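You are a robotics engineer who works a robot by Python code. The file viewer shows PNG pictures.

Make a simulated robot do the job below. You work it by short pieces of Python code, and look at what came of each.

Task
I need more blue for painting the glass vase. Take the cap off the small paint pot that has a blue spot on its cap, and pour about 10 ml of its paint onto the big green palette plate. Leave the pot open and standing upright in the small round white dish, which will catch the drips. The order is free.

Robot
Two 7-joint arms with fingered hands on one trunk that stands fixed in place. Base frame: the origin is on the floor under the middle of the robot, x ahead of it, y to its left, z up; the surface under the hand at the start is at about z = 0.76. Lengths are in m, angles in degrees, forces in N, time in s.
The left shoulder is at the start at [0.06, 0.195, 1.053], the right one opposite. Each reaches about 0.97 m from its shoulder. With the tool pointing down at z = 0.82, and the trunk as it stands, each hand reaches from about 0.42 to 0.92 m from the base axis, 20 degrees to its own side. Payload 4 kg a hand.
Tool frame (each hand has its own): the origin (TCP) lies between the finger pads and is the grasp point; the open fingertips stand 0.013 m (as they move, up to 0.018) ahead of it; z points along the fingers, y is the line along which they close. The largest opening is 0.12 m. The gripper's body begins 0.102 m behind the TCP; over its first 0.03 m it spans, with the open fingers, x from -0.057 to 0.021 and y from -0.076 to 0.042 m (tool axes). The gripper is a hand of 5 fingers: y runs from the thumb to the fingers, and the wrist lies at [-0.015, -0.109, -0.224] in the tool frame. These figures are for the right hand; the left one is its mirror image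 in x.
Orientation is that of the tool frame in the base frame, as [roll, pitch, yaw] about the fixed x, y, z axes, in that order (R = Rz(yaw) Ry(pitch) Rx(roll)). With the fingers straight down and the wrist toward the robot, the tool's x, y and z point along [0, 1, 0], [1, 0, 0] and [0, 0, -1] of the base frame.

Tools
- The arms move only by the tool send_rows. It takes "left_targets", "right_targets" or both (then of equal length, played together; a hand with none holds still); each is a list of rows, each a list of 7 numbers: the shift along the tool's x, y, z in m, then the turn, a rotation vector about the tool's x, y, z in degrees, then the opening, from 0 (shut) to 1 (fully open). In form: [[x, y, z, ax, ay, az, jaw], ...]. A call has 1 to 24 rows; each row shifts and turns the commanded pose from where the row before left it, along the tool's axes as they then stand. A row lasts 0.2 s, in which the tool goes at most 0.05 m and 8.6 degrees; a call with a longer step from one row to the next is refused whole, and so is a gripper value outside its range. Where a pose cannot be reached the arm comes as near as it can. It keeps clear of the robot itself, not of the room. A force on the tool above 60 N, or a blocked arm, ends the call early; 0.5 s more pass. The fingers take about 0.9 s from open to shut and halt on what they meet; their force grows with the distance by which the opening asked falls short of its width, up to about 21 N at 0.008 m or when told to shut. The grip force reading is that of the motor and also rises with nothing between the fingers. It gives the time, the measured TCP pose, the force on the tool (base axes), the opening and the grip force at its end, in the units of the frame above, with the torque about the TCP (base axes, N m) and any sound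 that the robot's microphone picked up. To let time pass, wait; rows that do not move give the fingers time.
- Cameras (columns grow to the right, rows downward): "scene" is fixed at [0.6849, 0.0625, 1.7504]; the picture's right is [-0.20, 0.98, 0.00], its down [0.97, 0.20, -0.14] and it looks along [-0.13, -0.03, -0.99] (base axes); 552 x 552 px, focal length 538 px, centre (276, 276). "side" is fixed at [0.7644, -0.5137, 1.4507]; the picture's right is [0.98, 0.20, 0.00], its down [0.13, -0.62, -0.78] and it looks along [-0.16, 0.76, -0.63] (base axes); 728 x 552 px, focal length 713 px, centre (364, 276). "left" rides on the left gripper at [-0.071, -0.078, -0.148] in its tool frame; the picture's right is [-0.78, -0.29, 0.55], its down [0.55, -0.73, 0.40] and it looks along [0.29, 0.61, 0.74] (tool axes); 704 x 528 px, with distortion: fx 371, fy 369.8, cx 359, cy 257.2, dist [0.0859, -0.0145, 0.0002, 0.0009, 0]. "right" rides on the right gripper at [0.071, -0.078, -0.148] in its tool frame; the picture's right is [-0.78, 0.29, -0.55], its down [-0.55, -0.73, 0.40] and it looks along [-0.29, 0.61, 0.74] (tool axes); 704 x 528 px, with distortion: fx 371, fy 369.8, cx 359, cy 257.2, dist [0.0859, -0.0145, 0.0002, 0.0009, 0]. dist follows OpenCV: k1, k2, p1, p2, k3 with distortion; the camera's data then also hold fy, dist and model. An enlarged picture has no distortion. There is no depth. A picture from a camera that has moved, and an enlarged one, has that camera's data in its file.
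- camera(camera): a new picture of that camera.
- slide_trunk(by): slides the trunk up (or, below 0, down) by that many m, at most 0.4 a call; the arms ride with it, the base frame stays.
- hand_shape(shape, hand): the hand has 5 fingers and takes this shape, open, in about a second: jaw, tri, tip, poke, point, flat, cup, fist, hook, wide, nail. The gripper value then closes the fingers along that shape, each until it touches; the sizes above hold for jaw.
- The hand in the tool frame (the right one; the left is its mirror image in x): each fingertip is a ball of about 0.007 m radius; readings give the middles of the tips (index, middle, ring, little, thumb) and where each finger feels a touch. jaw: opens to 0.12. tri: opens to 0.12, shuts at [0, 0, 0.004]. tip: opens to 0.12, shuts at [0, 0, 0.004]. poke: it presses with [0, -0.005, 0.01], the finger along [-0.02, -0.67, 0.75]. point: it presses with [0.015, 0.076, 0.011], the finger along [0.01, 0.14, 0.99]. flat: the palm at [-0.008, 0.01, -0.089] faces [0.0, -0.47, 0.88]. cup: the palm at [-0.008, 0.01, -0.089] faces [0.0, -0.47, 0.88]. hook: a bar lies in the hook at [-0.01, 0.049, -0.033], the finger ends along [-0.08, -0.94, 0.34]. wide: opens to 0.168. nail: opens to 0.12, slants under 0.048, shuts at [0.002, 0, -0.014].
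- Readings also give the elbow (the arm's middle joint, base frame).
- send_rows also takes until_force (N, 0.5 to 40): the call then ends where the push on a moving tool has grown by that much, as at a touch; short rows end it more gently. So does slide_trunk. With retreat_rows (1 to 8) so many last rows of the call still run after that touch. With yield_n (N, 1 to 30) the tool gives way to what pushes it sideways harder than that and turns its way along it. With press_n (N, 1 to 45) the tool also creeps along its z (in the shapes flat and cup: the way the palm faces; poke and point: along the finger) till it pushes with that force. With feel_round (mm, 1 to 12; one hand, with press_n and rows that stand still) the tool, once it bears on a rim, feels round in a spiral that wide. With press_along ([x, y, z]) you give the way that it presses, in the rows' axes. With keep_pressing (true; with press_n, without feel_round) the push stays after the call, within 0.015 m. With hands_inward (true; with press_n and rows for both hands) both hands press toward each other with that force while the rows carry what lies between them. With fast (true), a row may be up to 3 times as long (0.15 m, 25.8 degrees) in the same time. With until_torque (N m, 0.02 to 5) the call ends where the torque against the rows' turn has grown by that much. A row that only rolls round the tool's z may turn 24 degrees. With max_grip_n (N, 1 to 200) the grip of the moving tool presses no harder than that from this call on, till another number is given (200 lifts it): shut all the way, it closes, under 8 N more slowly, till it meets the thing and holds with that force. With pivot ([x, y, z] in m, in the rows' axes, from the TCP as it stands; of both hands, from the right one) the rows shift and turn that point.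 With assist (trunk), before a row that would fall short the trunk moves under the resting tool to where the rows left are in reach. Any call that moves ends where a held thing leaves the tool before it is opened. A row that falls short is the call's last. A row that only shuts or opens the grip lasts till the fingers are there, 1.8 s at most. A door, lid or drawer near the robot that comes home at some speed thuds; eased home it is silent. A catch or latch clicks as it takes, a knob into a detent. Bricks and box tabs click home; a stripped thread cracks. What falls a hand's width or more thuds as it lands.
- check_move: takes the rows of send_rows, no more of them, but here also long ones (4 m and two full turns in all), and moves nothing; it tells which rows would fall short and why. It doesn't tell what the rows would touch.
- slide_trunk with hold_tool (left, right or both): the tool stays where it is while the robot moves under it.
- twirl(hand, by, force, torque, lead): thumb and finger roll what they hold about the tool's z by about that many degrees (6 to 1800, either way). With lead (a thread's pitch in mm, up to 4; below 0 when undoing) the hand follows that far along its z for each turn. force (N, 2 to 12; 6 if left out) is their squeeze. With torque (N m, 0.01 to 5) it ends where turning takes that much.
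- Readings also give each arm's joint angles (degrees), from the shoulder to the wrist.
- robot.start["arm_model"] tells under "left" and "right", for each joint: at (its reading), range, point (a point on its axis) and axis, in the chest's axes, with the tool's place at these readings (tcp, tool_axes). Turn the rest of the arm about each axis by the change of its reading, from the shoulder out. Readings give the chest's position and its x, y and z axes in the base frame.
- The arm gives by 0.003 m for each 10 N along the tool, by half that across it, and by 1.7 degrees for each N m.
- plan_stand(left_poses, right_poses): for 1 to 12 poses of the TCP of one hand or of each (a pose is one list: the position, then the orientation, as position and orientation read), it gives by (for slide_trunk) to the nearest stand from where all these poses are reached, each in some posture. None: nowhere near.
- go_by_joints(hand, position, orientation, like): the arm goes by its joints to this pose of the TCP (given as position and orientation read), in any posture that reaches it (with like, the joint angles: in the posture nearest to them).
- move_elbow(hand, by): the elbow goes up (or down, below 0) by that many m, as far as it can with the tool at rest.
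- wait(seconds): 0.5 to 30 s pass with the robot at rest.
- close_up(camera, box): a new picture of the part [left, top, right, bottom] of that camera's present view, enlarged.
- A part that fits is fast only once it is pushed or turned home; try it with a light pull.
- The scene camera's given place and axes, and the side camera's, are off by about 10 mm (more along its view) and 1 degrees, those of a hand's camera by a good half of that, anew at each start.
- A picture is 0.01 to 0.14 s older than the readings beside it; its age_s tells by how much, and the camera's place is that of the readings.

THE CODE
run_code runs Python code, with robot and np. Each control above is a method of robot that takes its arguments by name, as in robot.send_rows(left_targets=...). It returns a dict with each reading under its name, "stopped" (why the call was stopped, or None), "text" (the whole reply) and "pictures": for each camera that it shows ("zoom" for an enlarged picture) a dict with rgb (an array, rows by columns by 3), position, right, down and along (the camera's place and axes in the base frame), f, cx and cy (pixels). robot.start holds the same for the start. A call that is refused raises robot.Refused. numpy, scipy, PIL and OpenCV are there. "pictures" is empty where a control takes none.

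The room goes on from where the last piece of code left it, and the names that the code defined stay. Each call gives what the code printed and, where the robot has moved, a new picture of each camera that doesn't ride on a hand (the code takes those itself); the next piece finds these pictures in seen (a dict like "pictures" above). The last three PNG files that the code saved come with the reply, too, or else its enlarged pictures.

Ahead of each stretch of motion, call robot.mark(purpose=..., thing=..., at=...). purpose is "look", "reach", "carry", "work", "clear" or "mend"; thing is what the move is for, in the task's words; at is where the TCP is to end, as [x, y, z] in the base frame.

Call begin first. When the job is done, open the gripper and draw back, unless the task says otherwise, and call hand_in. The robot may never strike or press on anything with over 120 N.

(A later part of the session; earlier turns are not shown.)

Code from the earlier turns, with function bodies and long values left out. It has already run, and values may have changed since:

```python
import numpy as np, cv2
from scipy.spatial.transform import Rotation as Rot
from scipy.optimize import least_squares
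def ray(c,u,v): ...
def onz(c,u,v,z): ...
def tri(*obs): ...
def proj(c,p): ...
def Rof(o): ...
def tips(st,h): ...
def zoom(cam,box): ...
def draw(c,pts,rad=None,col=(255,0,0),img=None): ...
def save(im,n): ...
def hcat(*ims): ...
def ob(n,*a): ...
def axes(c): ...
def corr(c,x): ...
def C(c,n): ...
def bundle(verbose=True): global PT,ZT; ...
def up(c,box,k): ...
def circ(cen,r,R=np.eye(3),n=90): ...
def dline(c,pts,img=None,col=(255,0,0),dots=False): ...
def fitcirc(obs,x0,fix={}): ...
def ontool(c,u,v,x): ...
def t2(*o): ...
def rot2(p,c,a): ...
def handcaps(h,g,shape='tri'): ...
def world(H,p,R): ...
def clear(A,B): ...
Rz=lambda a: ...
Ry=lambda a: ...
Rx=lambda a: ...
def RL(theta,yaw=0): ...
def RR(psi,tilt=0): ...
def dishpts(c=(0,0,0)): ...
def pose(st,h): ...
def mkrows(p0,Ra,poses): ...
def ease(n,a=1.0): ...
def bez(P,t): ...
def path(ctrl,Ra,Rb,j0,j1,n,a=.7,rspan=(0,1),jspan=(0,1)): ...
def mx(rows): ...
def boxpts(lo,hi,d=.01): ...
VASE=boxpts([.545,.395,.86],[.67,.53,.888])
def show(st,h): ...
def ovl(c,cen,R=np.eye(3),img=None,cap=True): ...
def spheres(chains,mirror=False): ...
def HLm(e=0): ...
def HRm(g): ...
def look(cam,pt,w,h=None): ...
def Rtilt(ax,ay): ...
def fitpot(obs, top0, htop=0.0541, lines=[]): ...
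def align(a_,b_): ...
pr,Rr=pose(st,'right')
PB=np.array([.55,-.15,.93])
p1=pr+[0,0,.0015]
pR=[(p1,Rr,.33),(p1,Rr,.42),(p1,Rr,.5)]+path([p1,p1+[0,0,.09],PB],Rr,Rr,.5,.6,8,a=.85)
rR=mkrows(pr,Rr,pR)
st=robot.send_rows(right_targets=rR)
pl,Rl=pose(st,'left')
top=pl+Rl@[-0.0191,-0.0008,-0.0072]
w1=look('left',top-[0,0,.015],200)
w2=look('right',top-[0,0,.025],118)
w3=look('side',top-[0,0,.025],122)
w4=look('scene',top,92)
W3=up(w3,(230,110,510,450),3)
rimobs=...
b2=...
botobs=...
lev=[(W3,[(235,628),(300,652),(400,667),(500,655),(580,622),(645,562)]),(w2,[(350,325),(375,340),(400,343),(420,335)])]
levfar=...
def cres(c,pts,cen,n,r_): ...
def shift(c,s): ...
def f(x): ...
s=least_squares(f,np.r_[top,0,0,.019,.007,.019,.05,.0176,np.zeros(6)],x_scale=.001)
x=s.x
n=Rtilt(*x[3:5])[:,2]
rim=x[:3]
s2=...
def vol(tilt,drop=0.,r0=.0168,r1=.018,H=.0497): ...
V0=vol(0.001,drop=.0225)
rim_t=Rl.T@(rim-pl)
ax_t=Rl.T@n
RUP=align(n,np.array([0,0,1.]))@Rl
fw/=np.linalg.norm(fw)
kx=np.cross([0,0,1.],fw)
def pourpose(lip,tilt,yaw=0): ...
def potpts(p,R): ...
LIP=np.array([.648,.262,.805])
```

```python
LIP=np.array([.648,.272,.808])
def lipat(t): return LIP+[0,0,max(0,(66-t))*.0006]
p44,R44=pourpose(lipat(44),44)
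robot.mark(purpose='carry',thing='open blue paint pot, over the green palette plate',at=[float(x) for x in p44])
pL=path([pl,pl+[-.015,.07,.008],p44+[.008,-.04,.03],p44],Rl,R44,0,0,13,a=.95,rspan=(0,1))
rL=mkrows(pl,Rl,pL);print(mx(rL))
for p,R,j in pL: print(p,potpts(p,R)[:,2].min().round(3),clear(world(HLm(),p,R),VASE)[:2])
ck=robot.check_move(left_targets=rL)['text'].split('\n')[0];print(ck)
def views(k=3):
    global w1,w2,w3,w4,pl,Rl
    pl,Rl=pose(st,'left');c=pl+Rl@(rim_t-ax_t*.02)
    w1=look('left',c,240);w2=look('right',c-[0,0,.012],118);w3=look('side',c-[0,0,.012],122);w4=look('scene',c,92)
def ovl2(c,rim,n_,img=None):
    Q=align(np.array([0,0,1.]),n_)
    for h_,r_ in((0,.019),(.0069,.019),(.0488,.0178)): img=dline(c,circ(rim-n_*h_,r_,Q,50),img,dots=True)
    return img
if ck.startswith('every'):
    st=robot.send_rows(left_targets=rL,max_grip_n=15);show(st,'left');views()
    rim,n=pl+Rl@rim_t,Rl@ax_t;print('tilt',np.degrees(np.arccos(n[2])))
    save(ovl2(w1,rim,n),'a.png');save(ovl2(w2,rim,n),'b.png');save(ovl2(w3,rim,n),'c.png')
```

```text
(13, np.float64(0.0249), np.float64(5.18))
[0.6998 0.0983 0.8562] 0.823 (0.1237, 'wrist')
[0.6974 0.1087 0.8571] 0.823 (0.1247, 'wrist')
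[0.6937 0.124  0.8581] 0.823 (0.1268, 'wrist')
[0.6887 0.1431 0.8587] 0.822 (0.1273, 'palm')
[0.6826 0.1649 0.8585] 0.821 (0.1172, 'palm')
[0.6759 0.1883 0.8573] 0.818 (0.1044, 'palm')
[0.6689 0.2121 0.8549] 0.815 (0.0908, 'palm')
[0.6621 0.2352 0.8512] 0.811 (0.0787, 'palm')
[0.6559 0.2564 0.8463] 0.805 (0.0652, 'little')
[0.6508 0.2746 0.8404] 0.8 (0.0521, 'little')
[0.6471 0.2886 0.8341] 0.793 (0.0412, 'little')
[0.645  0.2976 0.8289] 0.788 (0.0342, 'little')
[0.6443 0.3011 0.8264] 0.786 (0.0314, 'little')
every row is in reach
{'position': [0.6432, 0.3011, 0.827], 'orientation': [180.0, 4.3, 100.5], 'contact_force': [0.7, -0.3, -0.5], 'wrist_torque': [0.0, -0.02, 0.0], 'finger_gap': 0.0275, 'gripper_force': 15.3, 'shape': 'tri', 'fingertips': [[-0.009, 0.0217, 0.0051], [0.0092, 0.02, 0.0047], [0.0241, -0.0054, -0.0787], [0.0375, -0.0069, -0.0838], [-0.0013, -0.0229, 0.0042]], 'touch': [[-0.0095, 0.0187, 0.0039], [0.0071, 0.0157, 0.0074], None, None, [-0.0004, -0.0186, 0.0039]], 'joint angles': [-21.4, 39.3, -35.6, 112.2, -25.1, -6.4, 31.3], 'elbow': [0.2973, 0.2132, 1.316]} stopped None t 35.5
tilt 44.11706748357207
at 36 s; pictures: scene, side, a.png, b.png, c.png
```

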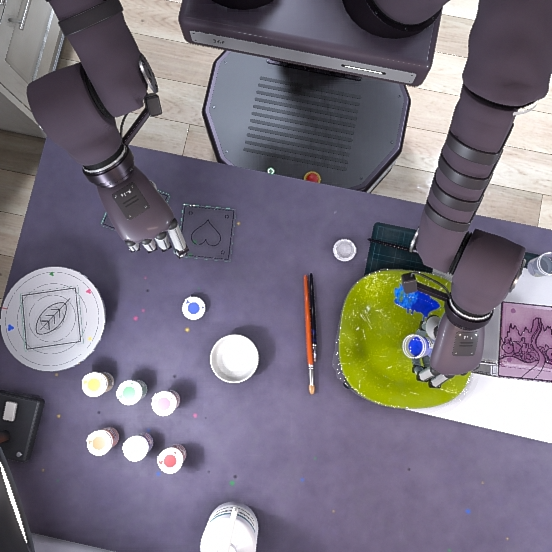

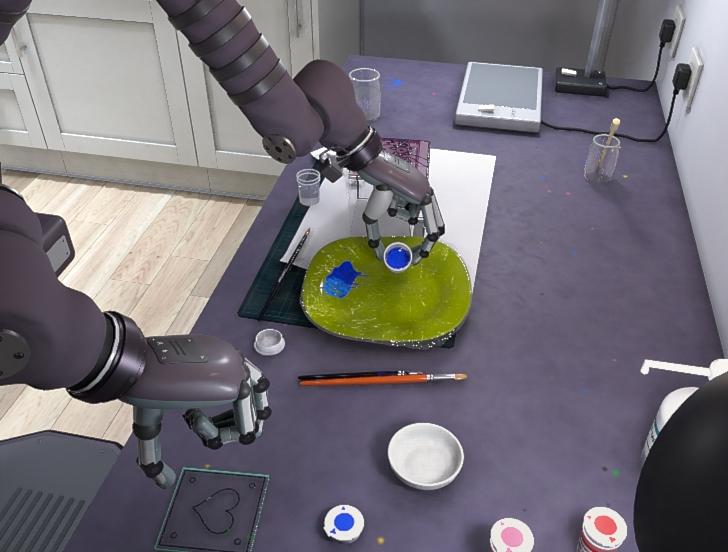

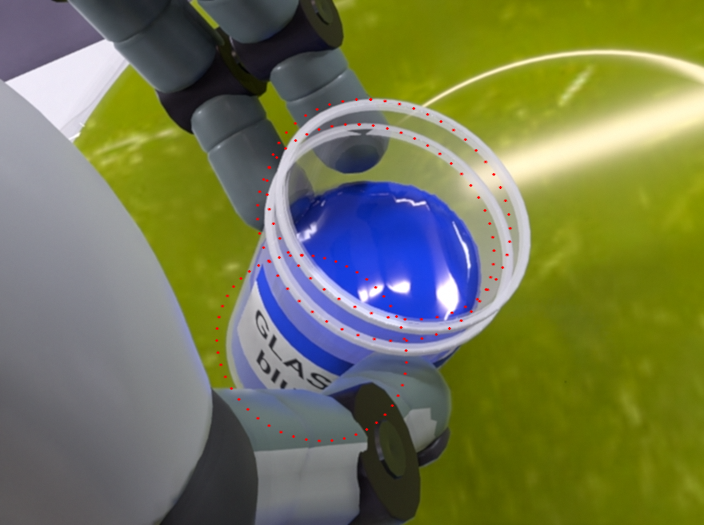

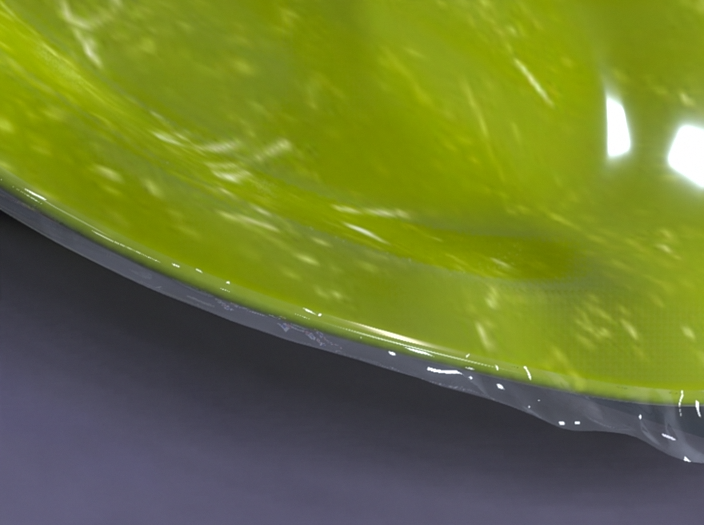

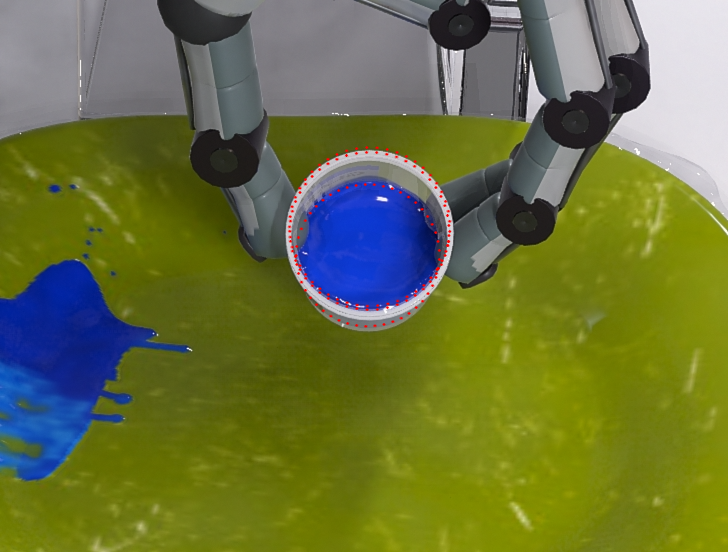

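```python
def views():
    global w1,w3,w4,pl,Rl
    pl,Rl=pose(st,'left');c=pl+Rl@(rim_t-ax_t*.012)
    w1=look('left',c,220);w3=look('side',c-[0,0,.02],122);w4=look('scene',c,92)
views();print(robot.camera(camera='side')['text'])
save(w1['rgb'],'a.png');save(hcat(w3['rgb'],w4['rgb']),'b.png')
```

```text
taken
at 36 s; pictures: a.png, b.png
```

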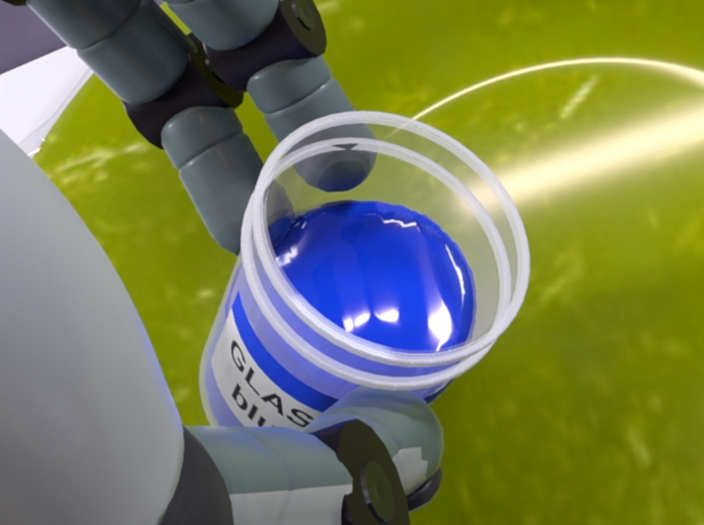

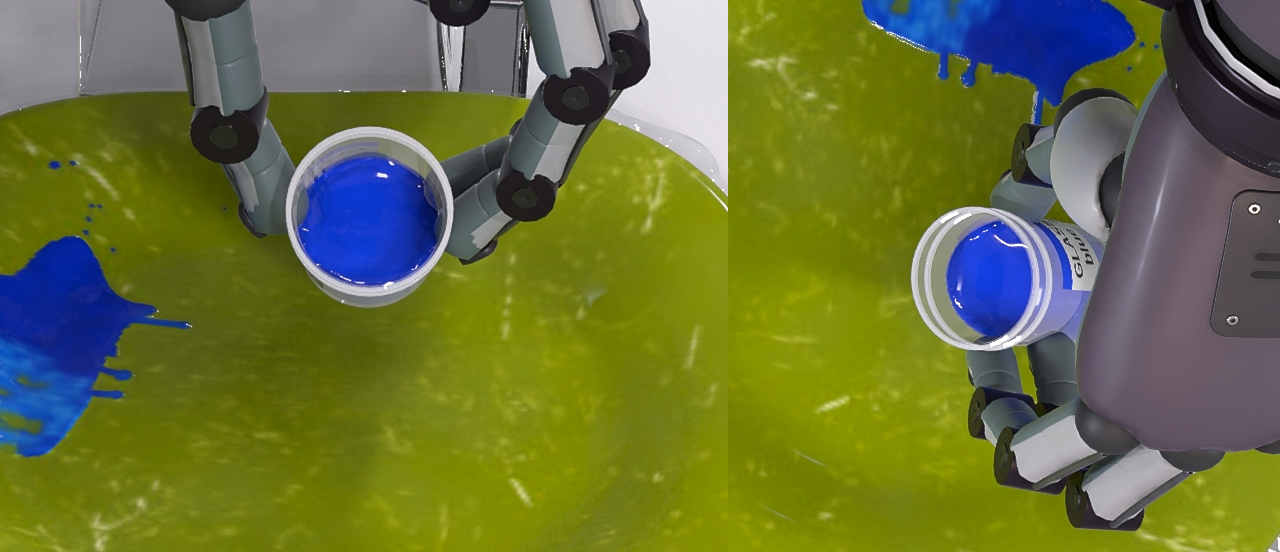

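```python
CUR=(p44,R44);TILT=44
def tiltto(t1,nrows,lip=None,extra=0):
    global CUR,TILT,st
    ps=[]
    for u in ease(nrows,.6):
        t=TILT+(t1-TILT)*u;p,R=pourpose(lipat(t),t);ps.append((p,R,0))
    ps+=[ps[-1]]*extra
    rows=mkrows(*CUR,ps);st=robot.send_rows(left_targets=rows);CUR=ps[-1][:2];TILT=t1
    print(st['time'],st['stopped'],st['left_position'],st['left_finger_gap'])
HIST=[]
def snap():
    views();HIST.append((st['time'],TILT,w1,w3,w4,st));return hcat(w1['rgb'],w3['rgb'][:,100:630],w4['rgb'][:,:420])
robot.mark(purpose='work',thing='blue paint, poured onto the green palette plate',at=[float(x) for x in pourpose(lipat(62),62)[0]])
tiltto(62,7);s1=snap()
st=robot.wait(seconds=1.5);print(st['time'],st['left_contact_force'],st.get('left_mean force'));s2=snap()
save(s1,'a.png');save(s2,'b.png')
```

```text
38.3 None [0.6431, 0.2993, 0.8242] 0.0275
39.8 [0.5, 1.3, -0.2] [0.1, 0.05, -0.44]
at 40 s; pictures: scene, side, a.png, b.png
```

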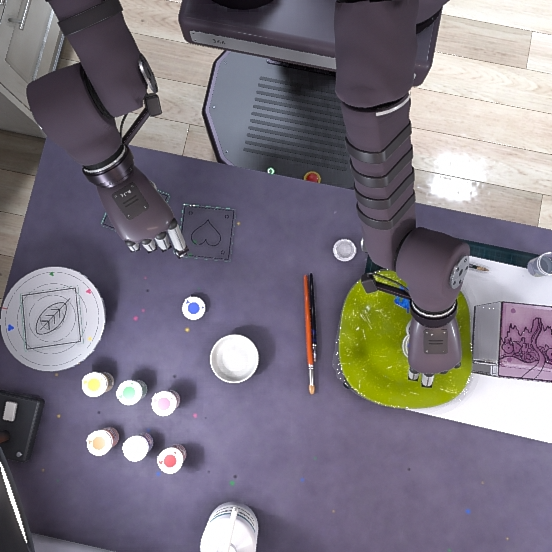

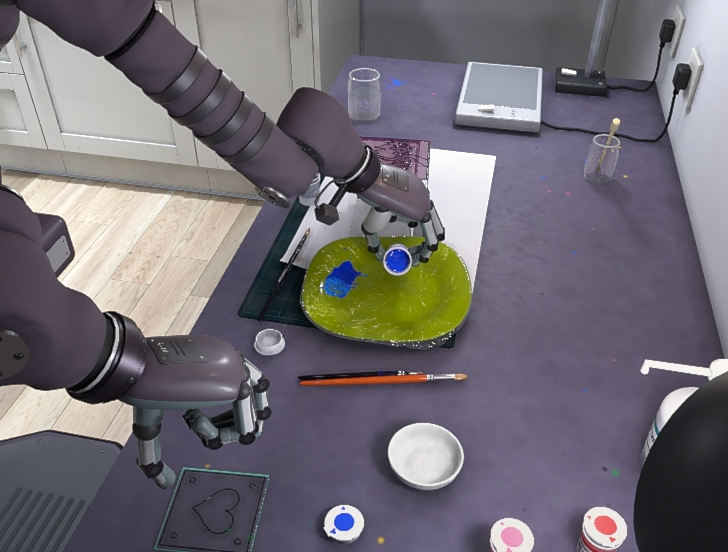

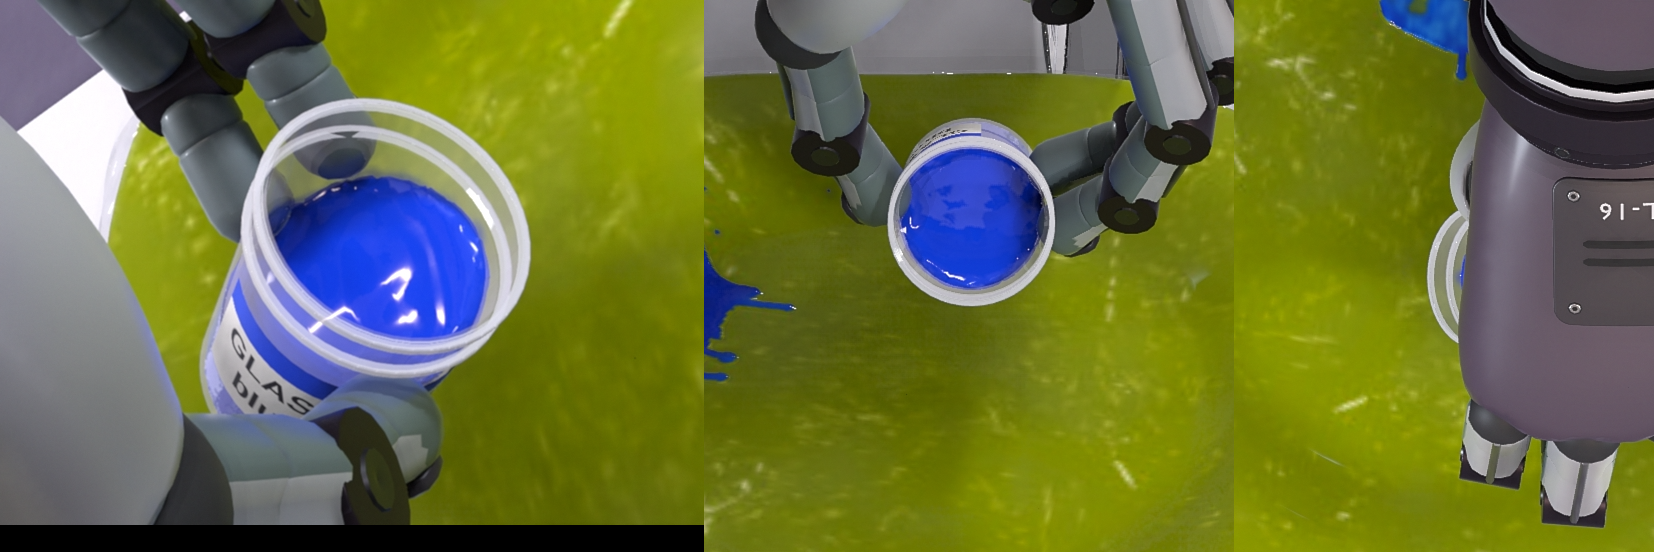

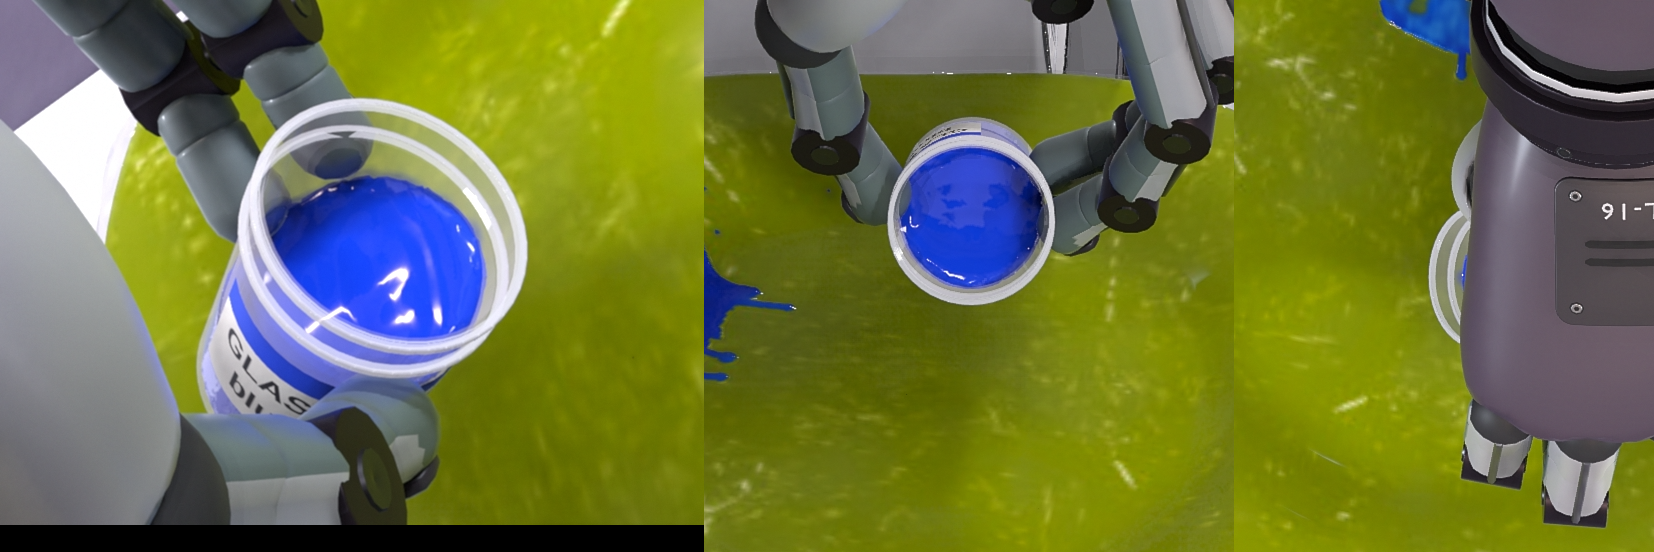

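```python
seq=[pourpose(lipat(t),t)+(0,) for t in(80,95,105,115,125)]
print(robot.check_move(left_targets=mkrows(*CUR,seq))['text'].split('\n')[0])
for t in(80,95,105,115,125):
    p,R=pourpose(lipat(t),t);W=world(HLm(),p,R);i=(W[0][:,2]-W[1]).argmin();print(t,p,W[2][i],(W[0][i,2]-W[1][i]).round(3),clear(W,world(HRm(.07),*pose(st,'right')))[0])
tiltto(78,7,extra=2);s1=snap()
st=robot.wait(seconds=1.0);print(st['time'],st.get('left_mean force'));s2=snap()
save(s1,'a.png');save(s2,'b.png')
```

```text
every row is in reach
80 [0.6456 0.2926 0.8294] index 0.815 0.1963
95 [0.6466 0.2864 0.8341] index 0.818 0.1585
105 [0.6473 0.2817 0.8362] index 0.82 0.1267
115 [0.6481 0.2767 0.8374] cam 0.812 0.1053
125 [0.6489 0.2716 0.8378] cam 0.781 0.0965
41.6 None [0.6438, 0.293, 0.8283] 0.0274
43.0 [-0.04, 0.33, -0.29]
at 43 s; pictures: scene, side, a.png, b.png
```

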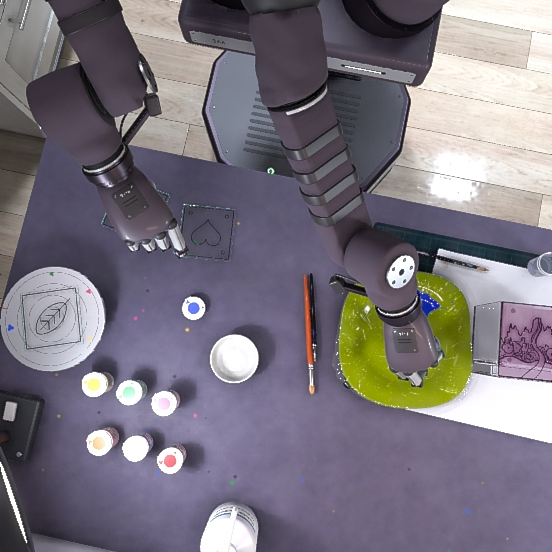

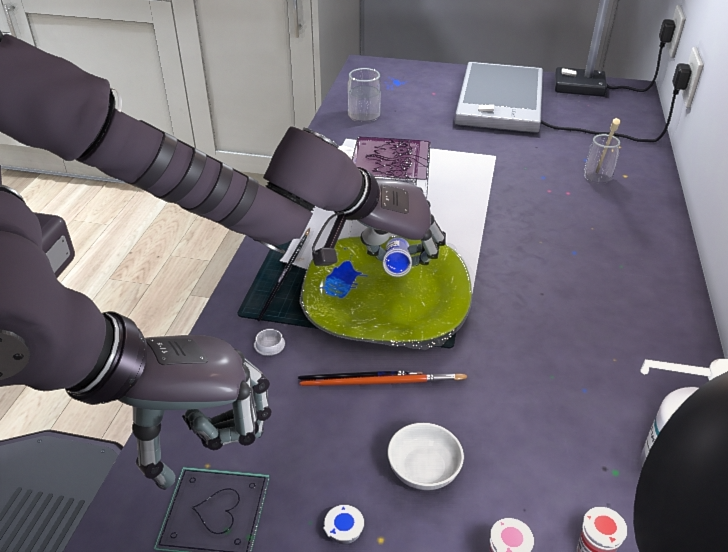

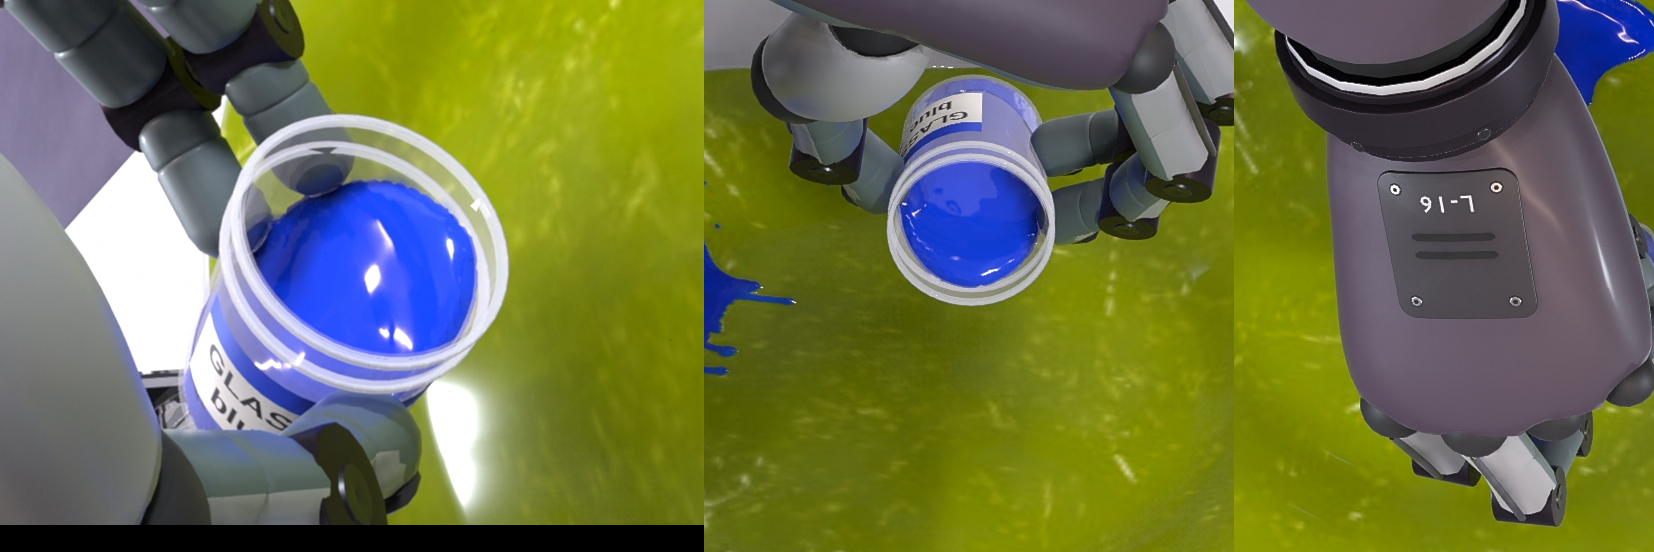

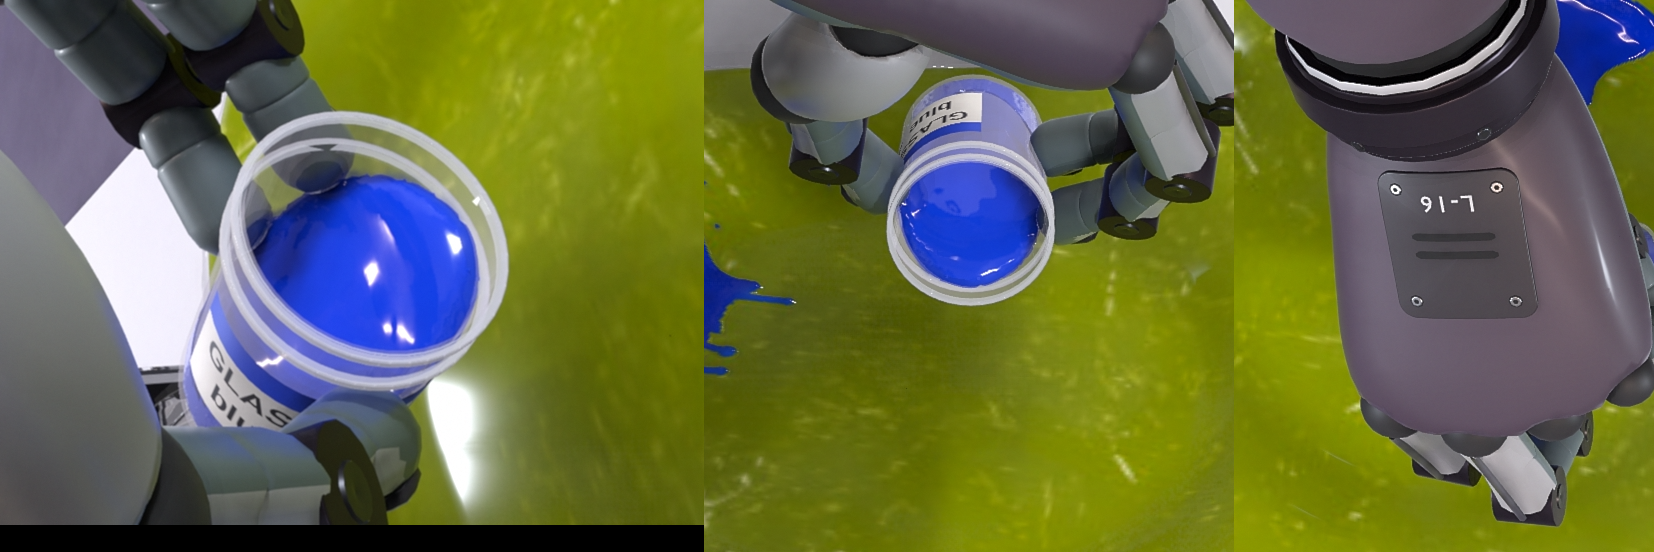

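```python
tiltto(90,6,extra=2);s1=snap()
st=robot.wait(seconds=1.5);print(st['time'],st.get('left_mean force'));s2=snap()
save(s1,'a.png');save(s2,'b.png')
```

```text
44.6 None [0.6458, 0.2879, 0.8325] 0.0274
46.3 [-0.07, -0.11, -0.19]
at 46 s; pictures: scene, side, a.png, b.png
```

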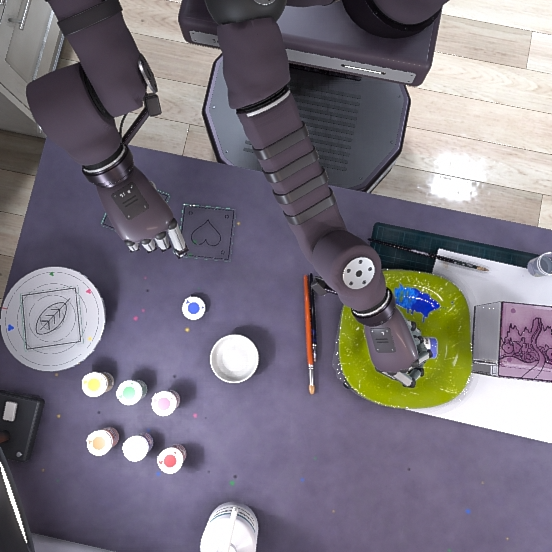

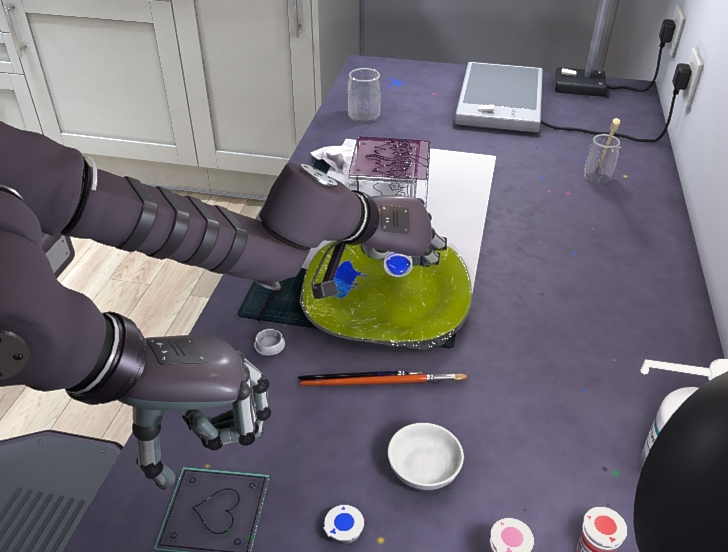

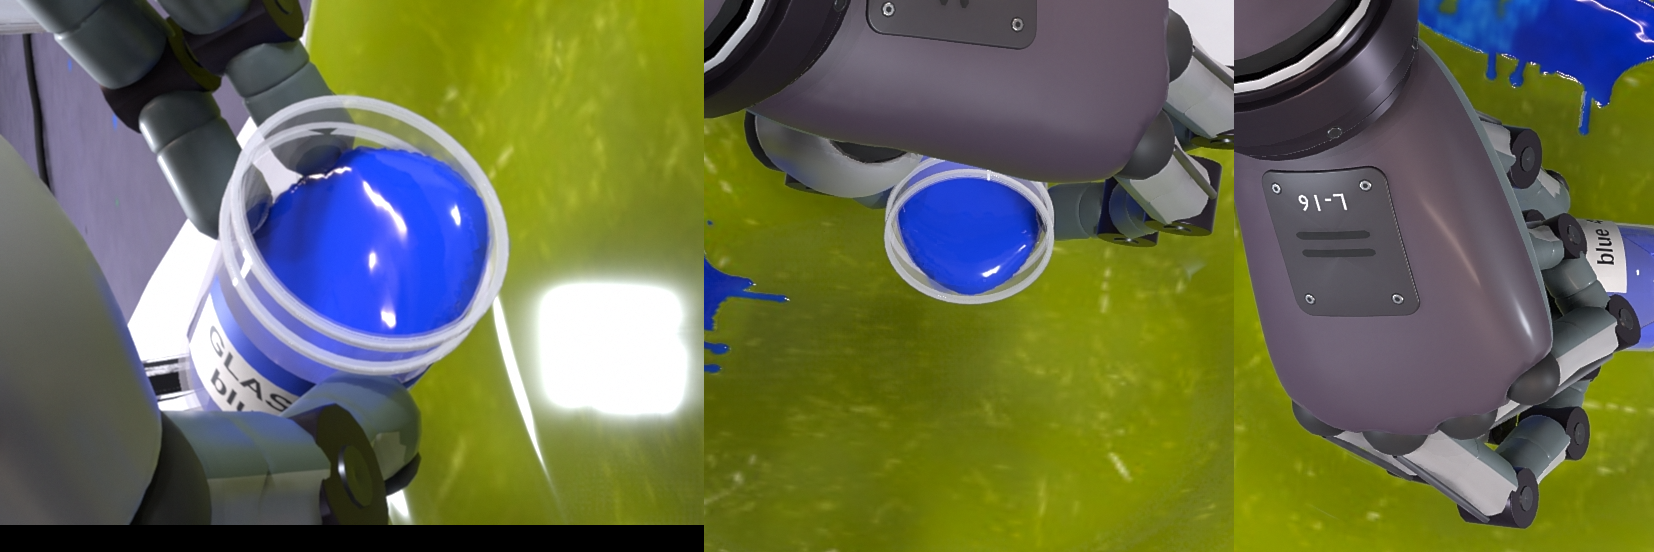

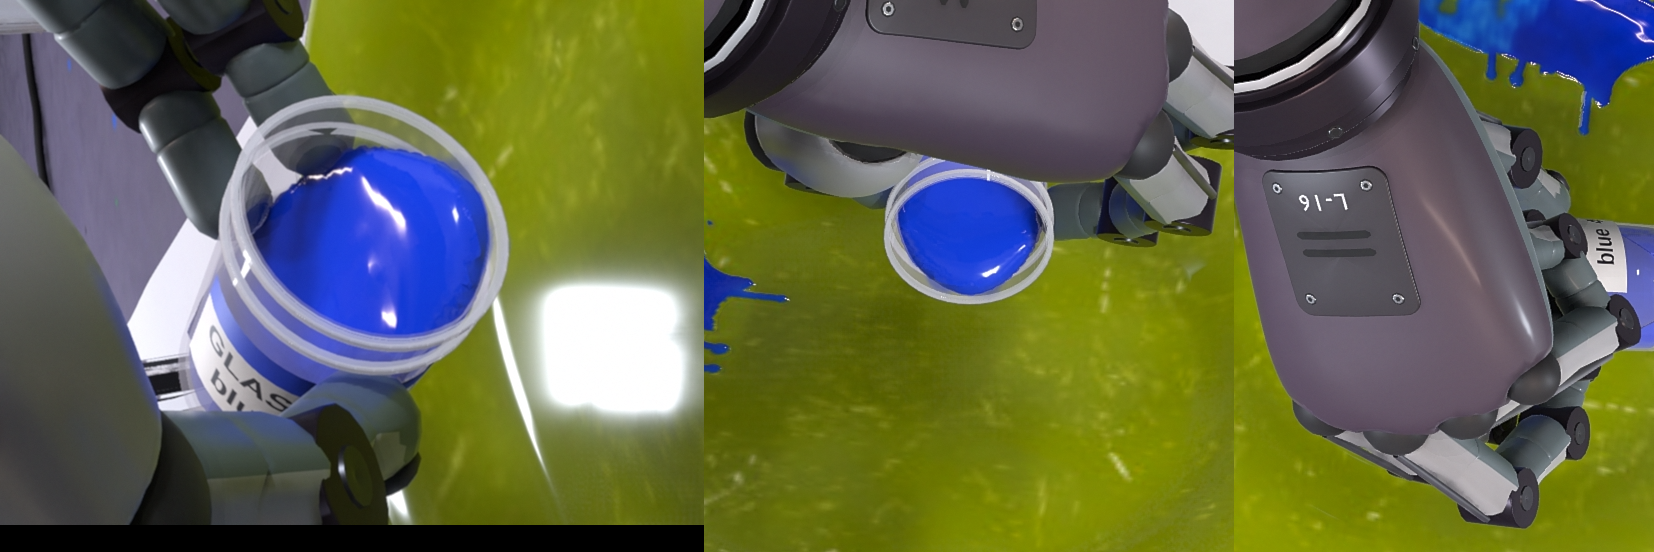

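```python
def lipat(t): return LIP+[0,0,max(0,(66-t))*.0006+max(0,t-108)*.0018]
def views():
    global w1,w3,w4,pl,Rl
    pl,Rl=pose(st,'left');c=np.array([.649,.268,.80])
    w1=look('left',c,260);w3=look('side',c-[0,0,.01],122);w4=look('scene',c+[0,.015,0],92)
tiltto(100,6,extra=1);s1=snap()
st=robot.wait(seconds=1.0);print(st['time'],st.get('left_mean force'));s2=snap()
save(s1,'a.png');save(s2,'b.png')
```

```text
47.9 None [0.6458, 0.2847, 0.8352] 0.0274
49.4 [0.18, 0.08, -0.32]
at 49 s; pictures: scene, side, a.png, b.png
```

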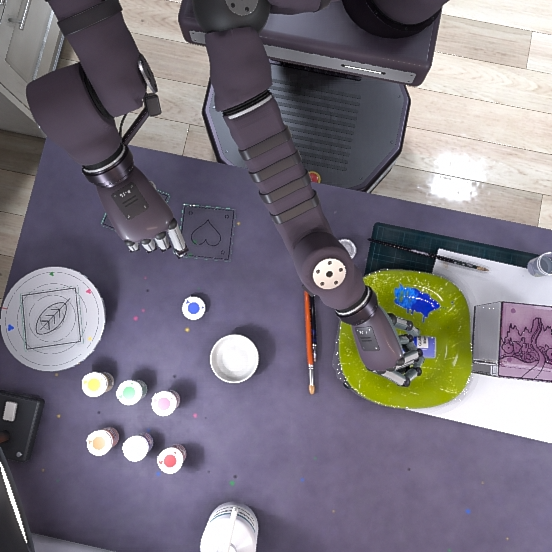

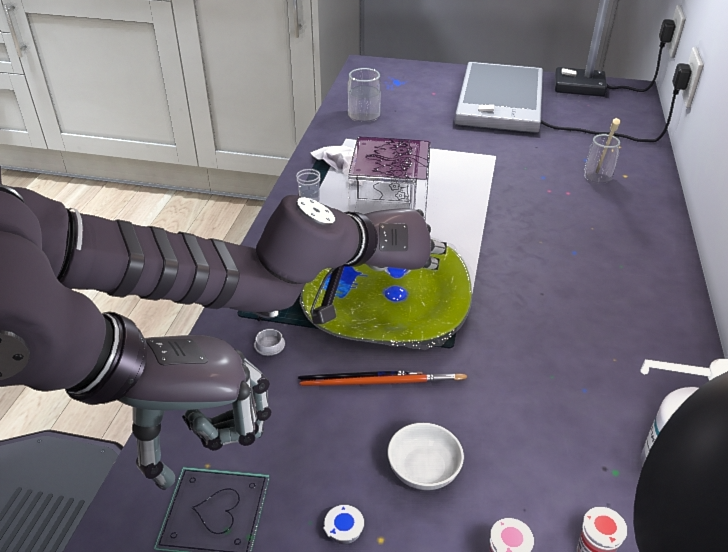

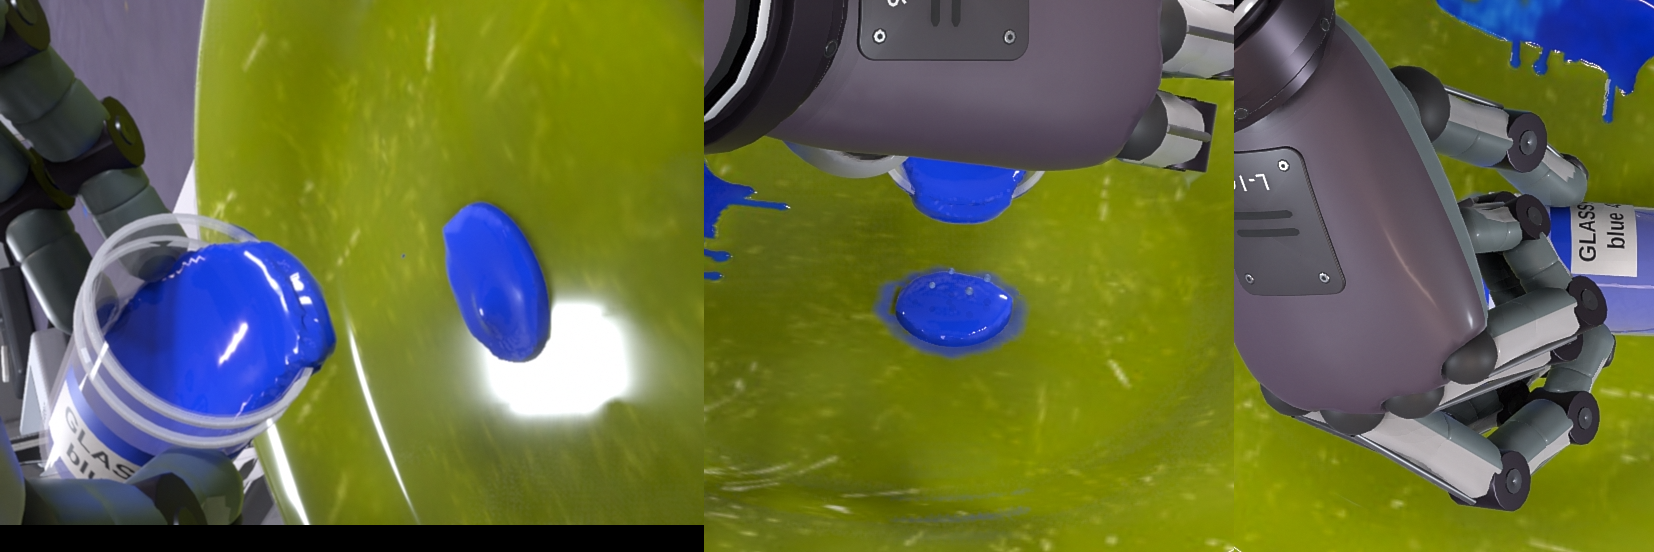

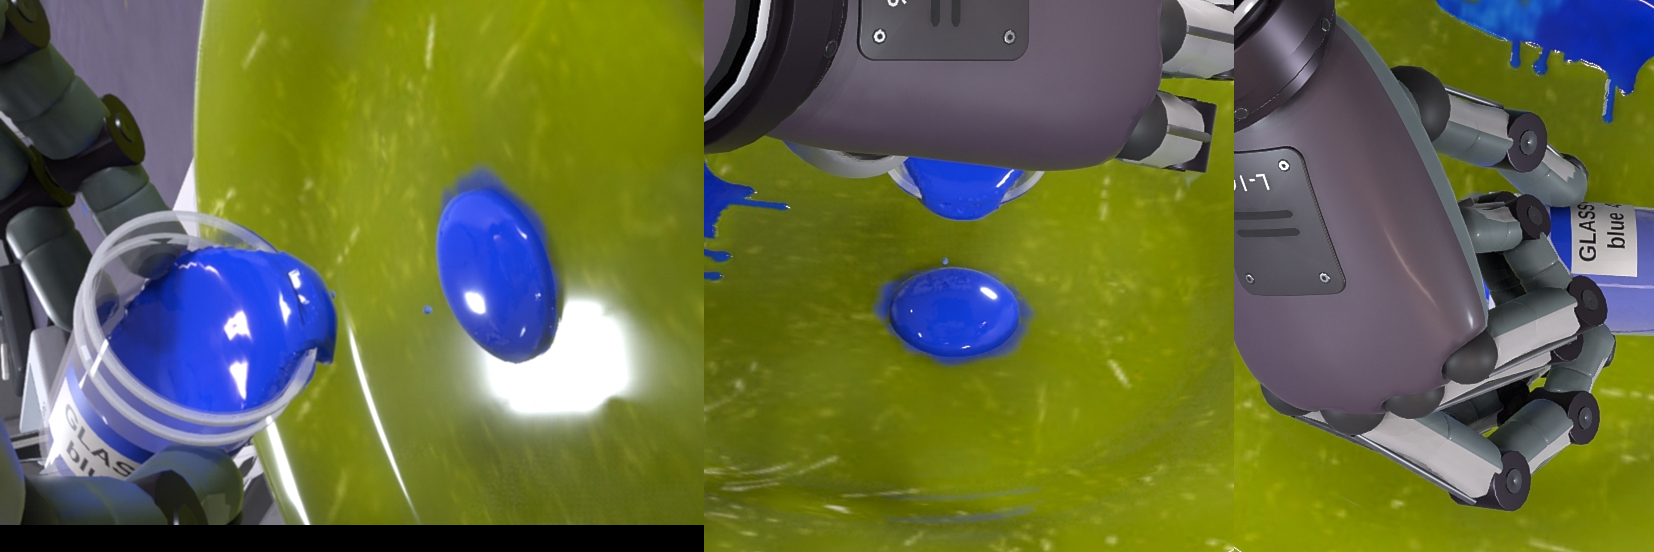

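```python
def pudviews():
    c=np.array([.649,.266,.774]);a_=look('left',c,150);b_=look('side',c,122);return a_,b_
pa,pb=pudviews();s1=snap()
save(hcat(pa['rgb'],up(pb,(240,170,490,370),3)['rgb']),'a.png');save(s1,'b.png')
for c_ in(pa,pb):
    d=np.array([.649,.266,.772])-c_['position'];print(np.linalg.norm(d),np.degrees(np.arcsin(-d[2]/np.linalg.norm(d))),np.degrees(np.arctan2(d[1],d[0])))
print(robot.camera(camera='side')['text'])
```

```text
0.18816816774755663 32.754300508666226 71.12432871037129
1.030640998461727 40.9409471630449 98.35347427444123
taken
at 49 s; pictures: a.png, b.png
```

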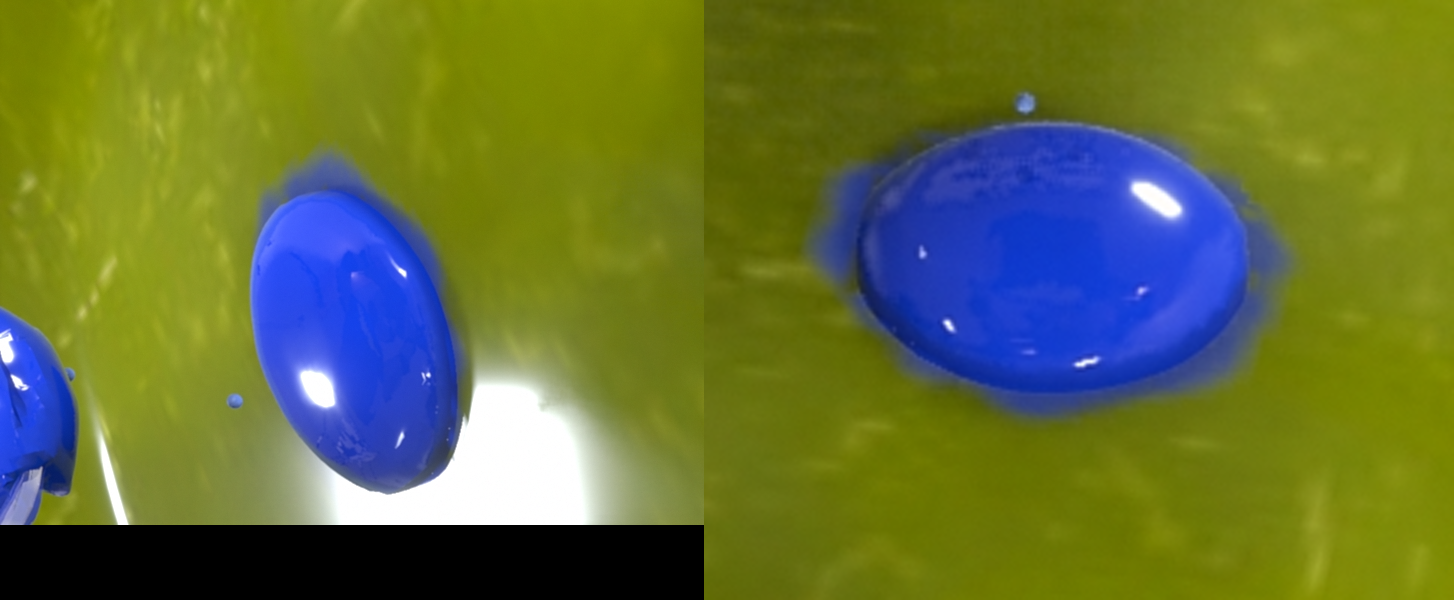

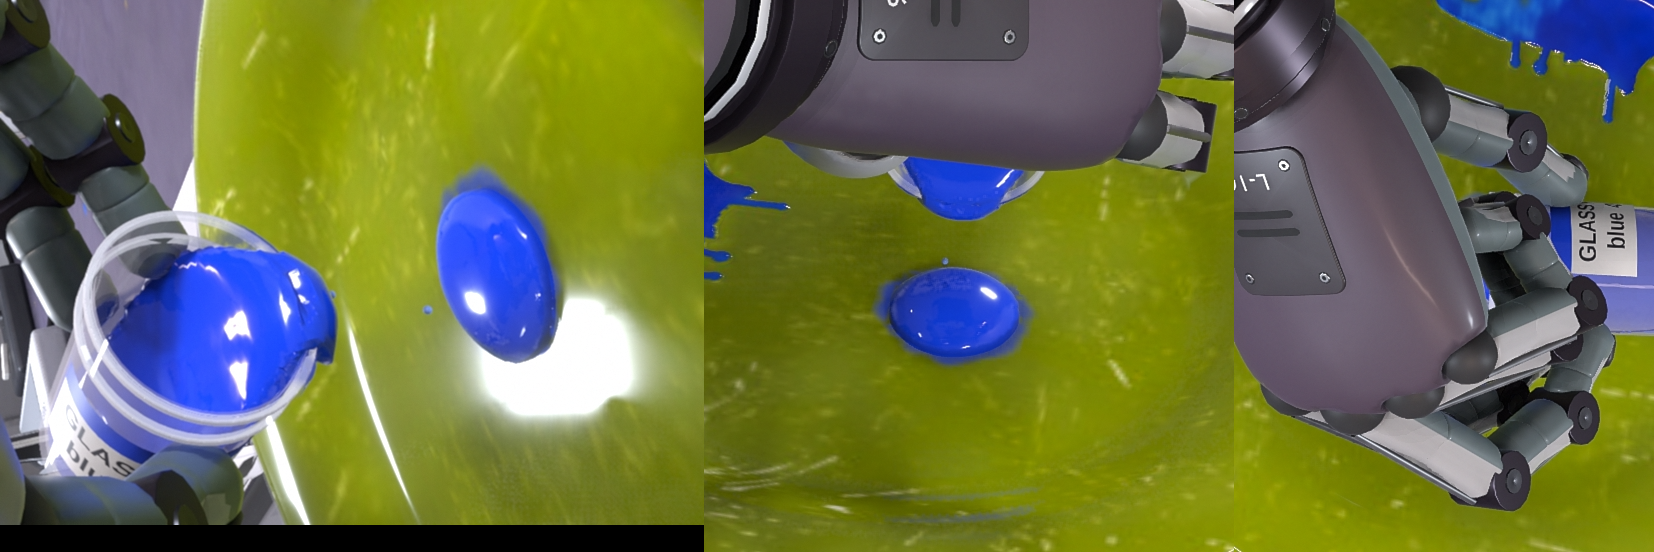

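```python
from scipy import ndimage as ndi
def pudmask(c,seed,thr=.56):
    im=cv2.GaussianBlur(c['rgb'].astype(np.float32),(0,0),.7);r_,g_,b_=im[...,0],im[...,1],im[...,2]
    m=(b_/(r_+g_+b_+1)>thr);m=ndi.binary_fill_holes(ndi.binary_closing(m,iterations=2));m=ndi.binary_opening(m,iterations=3)
    lab,_=ndi.label(m);u,v=proj(c,seed)[0];k=lab[int(v),int(u)];m=lab==k
    cs,_=cv2.findContours(m.astype(np.uint8),cv2.RETR_EXTERNAL,cv2.CHAIN_APPROX_NONE);return max(cs,key=len)[:,0].astype(float)
ANG=np.linspace(0,2*np.pi,36,endpoint=False);DIRS=np.c_[np.cos(ANG),np.sin(ANG)]
def pudpts(x,pw):
    x0,y0,z0,a_,b_,ph,h=x;t=np.linspace(0,np.pi/2,25)[:,None];q=np.linspace(0,2*np.pi,120)[None]
    rr=np.abs(np.cos(t))**(2/pw);zz=np.abs(np.sin(t))**(2/pw)
    X=a_*rr*np.cos(q);Y=b_*rr*np.sin(q)
    return np.c_[(x0+X*np.cos(ph)-Y*np.sin(ph)).ravel(),(y0+X*np.sin(ph)+Y*np.cos(ph)).ravel(),(z0+h*zz+0*q).ravel()]
def pudvol(x,pw):
    z=(np.arange(200)+.5)/200;return np.pi*x[3]*x[4]*x[6]*np.mean((1-z**pw)**(2/pw))*1e6
def fitpud(cs,pw,z0=None,rnd=.001,seed=(.649,.268)):
    sup=[(c,(k@DIRS.T).max(0)) for c,k in cs]
    def f(y):
        x=y[:7];P_=pudpts(x,pw);out=[]
        for i,(c,s_) in enumerate(sup):
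            sc=np.linalg.norm(x[:3]-c['position'])/c['f']*1000
            out+=list((((proj(c,P_)@DIRS.T).max(0)-s_)*sc+DIRS@y[7+2*i:9+2*i])/.25)
        out+=list(y[7:]/.6);out.append((x[3]-x[4])/rnd)
        if z0: out.append((x[2]-z0)/.0005)
        return np.array(out)
    s=least_squares(f,np.r_[seed,.769,.018,.0175,.1,.006,np.zeros(2*len(cs))],x_scale=np.r_[[.001]*5,.3,.001,np.ones(2*len(cs))],diff_step=1e-4)
    print('pw',pw,'V %.2f'%pudvol(s.x[:7],pw),s.x[:7],'rms',np.sqrt(np.mean(s.fun**2)).round(2));return s.x[:7]
seed=np.array([.649,.266,.774]);ka,kb=pudmask(pa,seed),pudmask(pb,seed)
for pw in(2,2.5,3,4): x=fitpud([(pa,ka),(pb,kb)],pw)
def dc(c,k): im=np.ascontiguousarray(c['rgb'].copy());cv2.polylines(im,[k.astype(np.int32)],True,(255,0,0),1);return im
save(hcat(dc(pa,ka),dc(pb,kb)),'a.png')
```

```text
pw 2 V 3.76 [0.6472 0.2851 0.7643 0.016  0.0159 0.6409 0.0071] rms 1.84
pw 2.5 V 3.51 [0.6472 0.2851 0.7643 0.0159 0.0157 0.3751 0.0059] rms 1.84
pw 3 V 3.31 [0.6472 0.2853 0.764  0.0159 0.0157 0.0013 0.0053] rms 1.85
pw 4 V 2.90 [0.6472 0.2845 0.7645 0.0158 0.0156 0.1606 0.0043] rms 1.85
at 49 s; pictures: a.png
```

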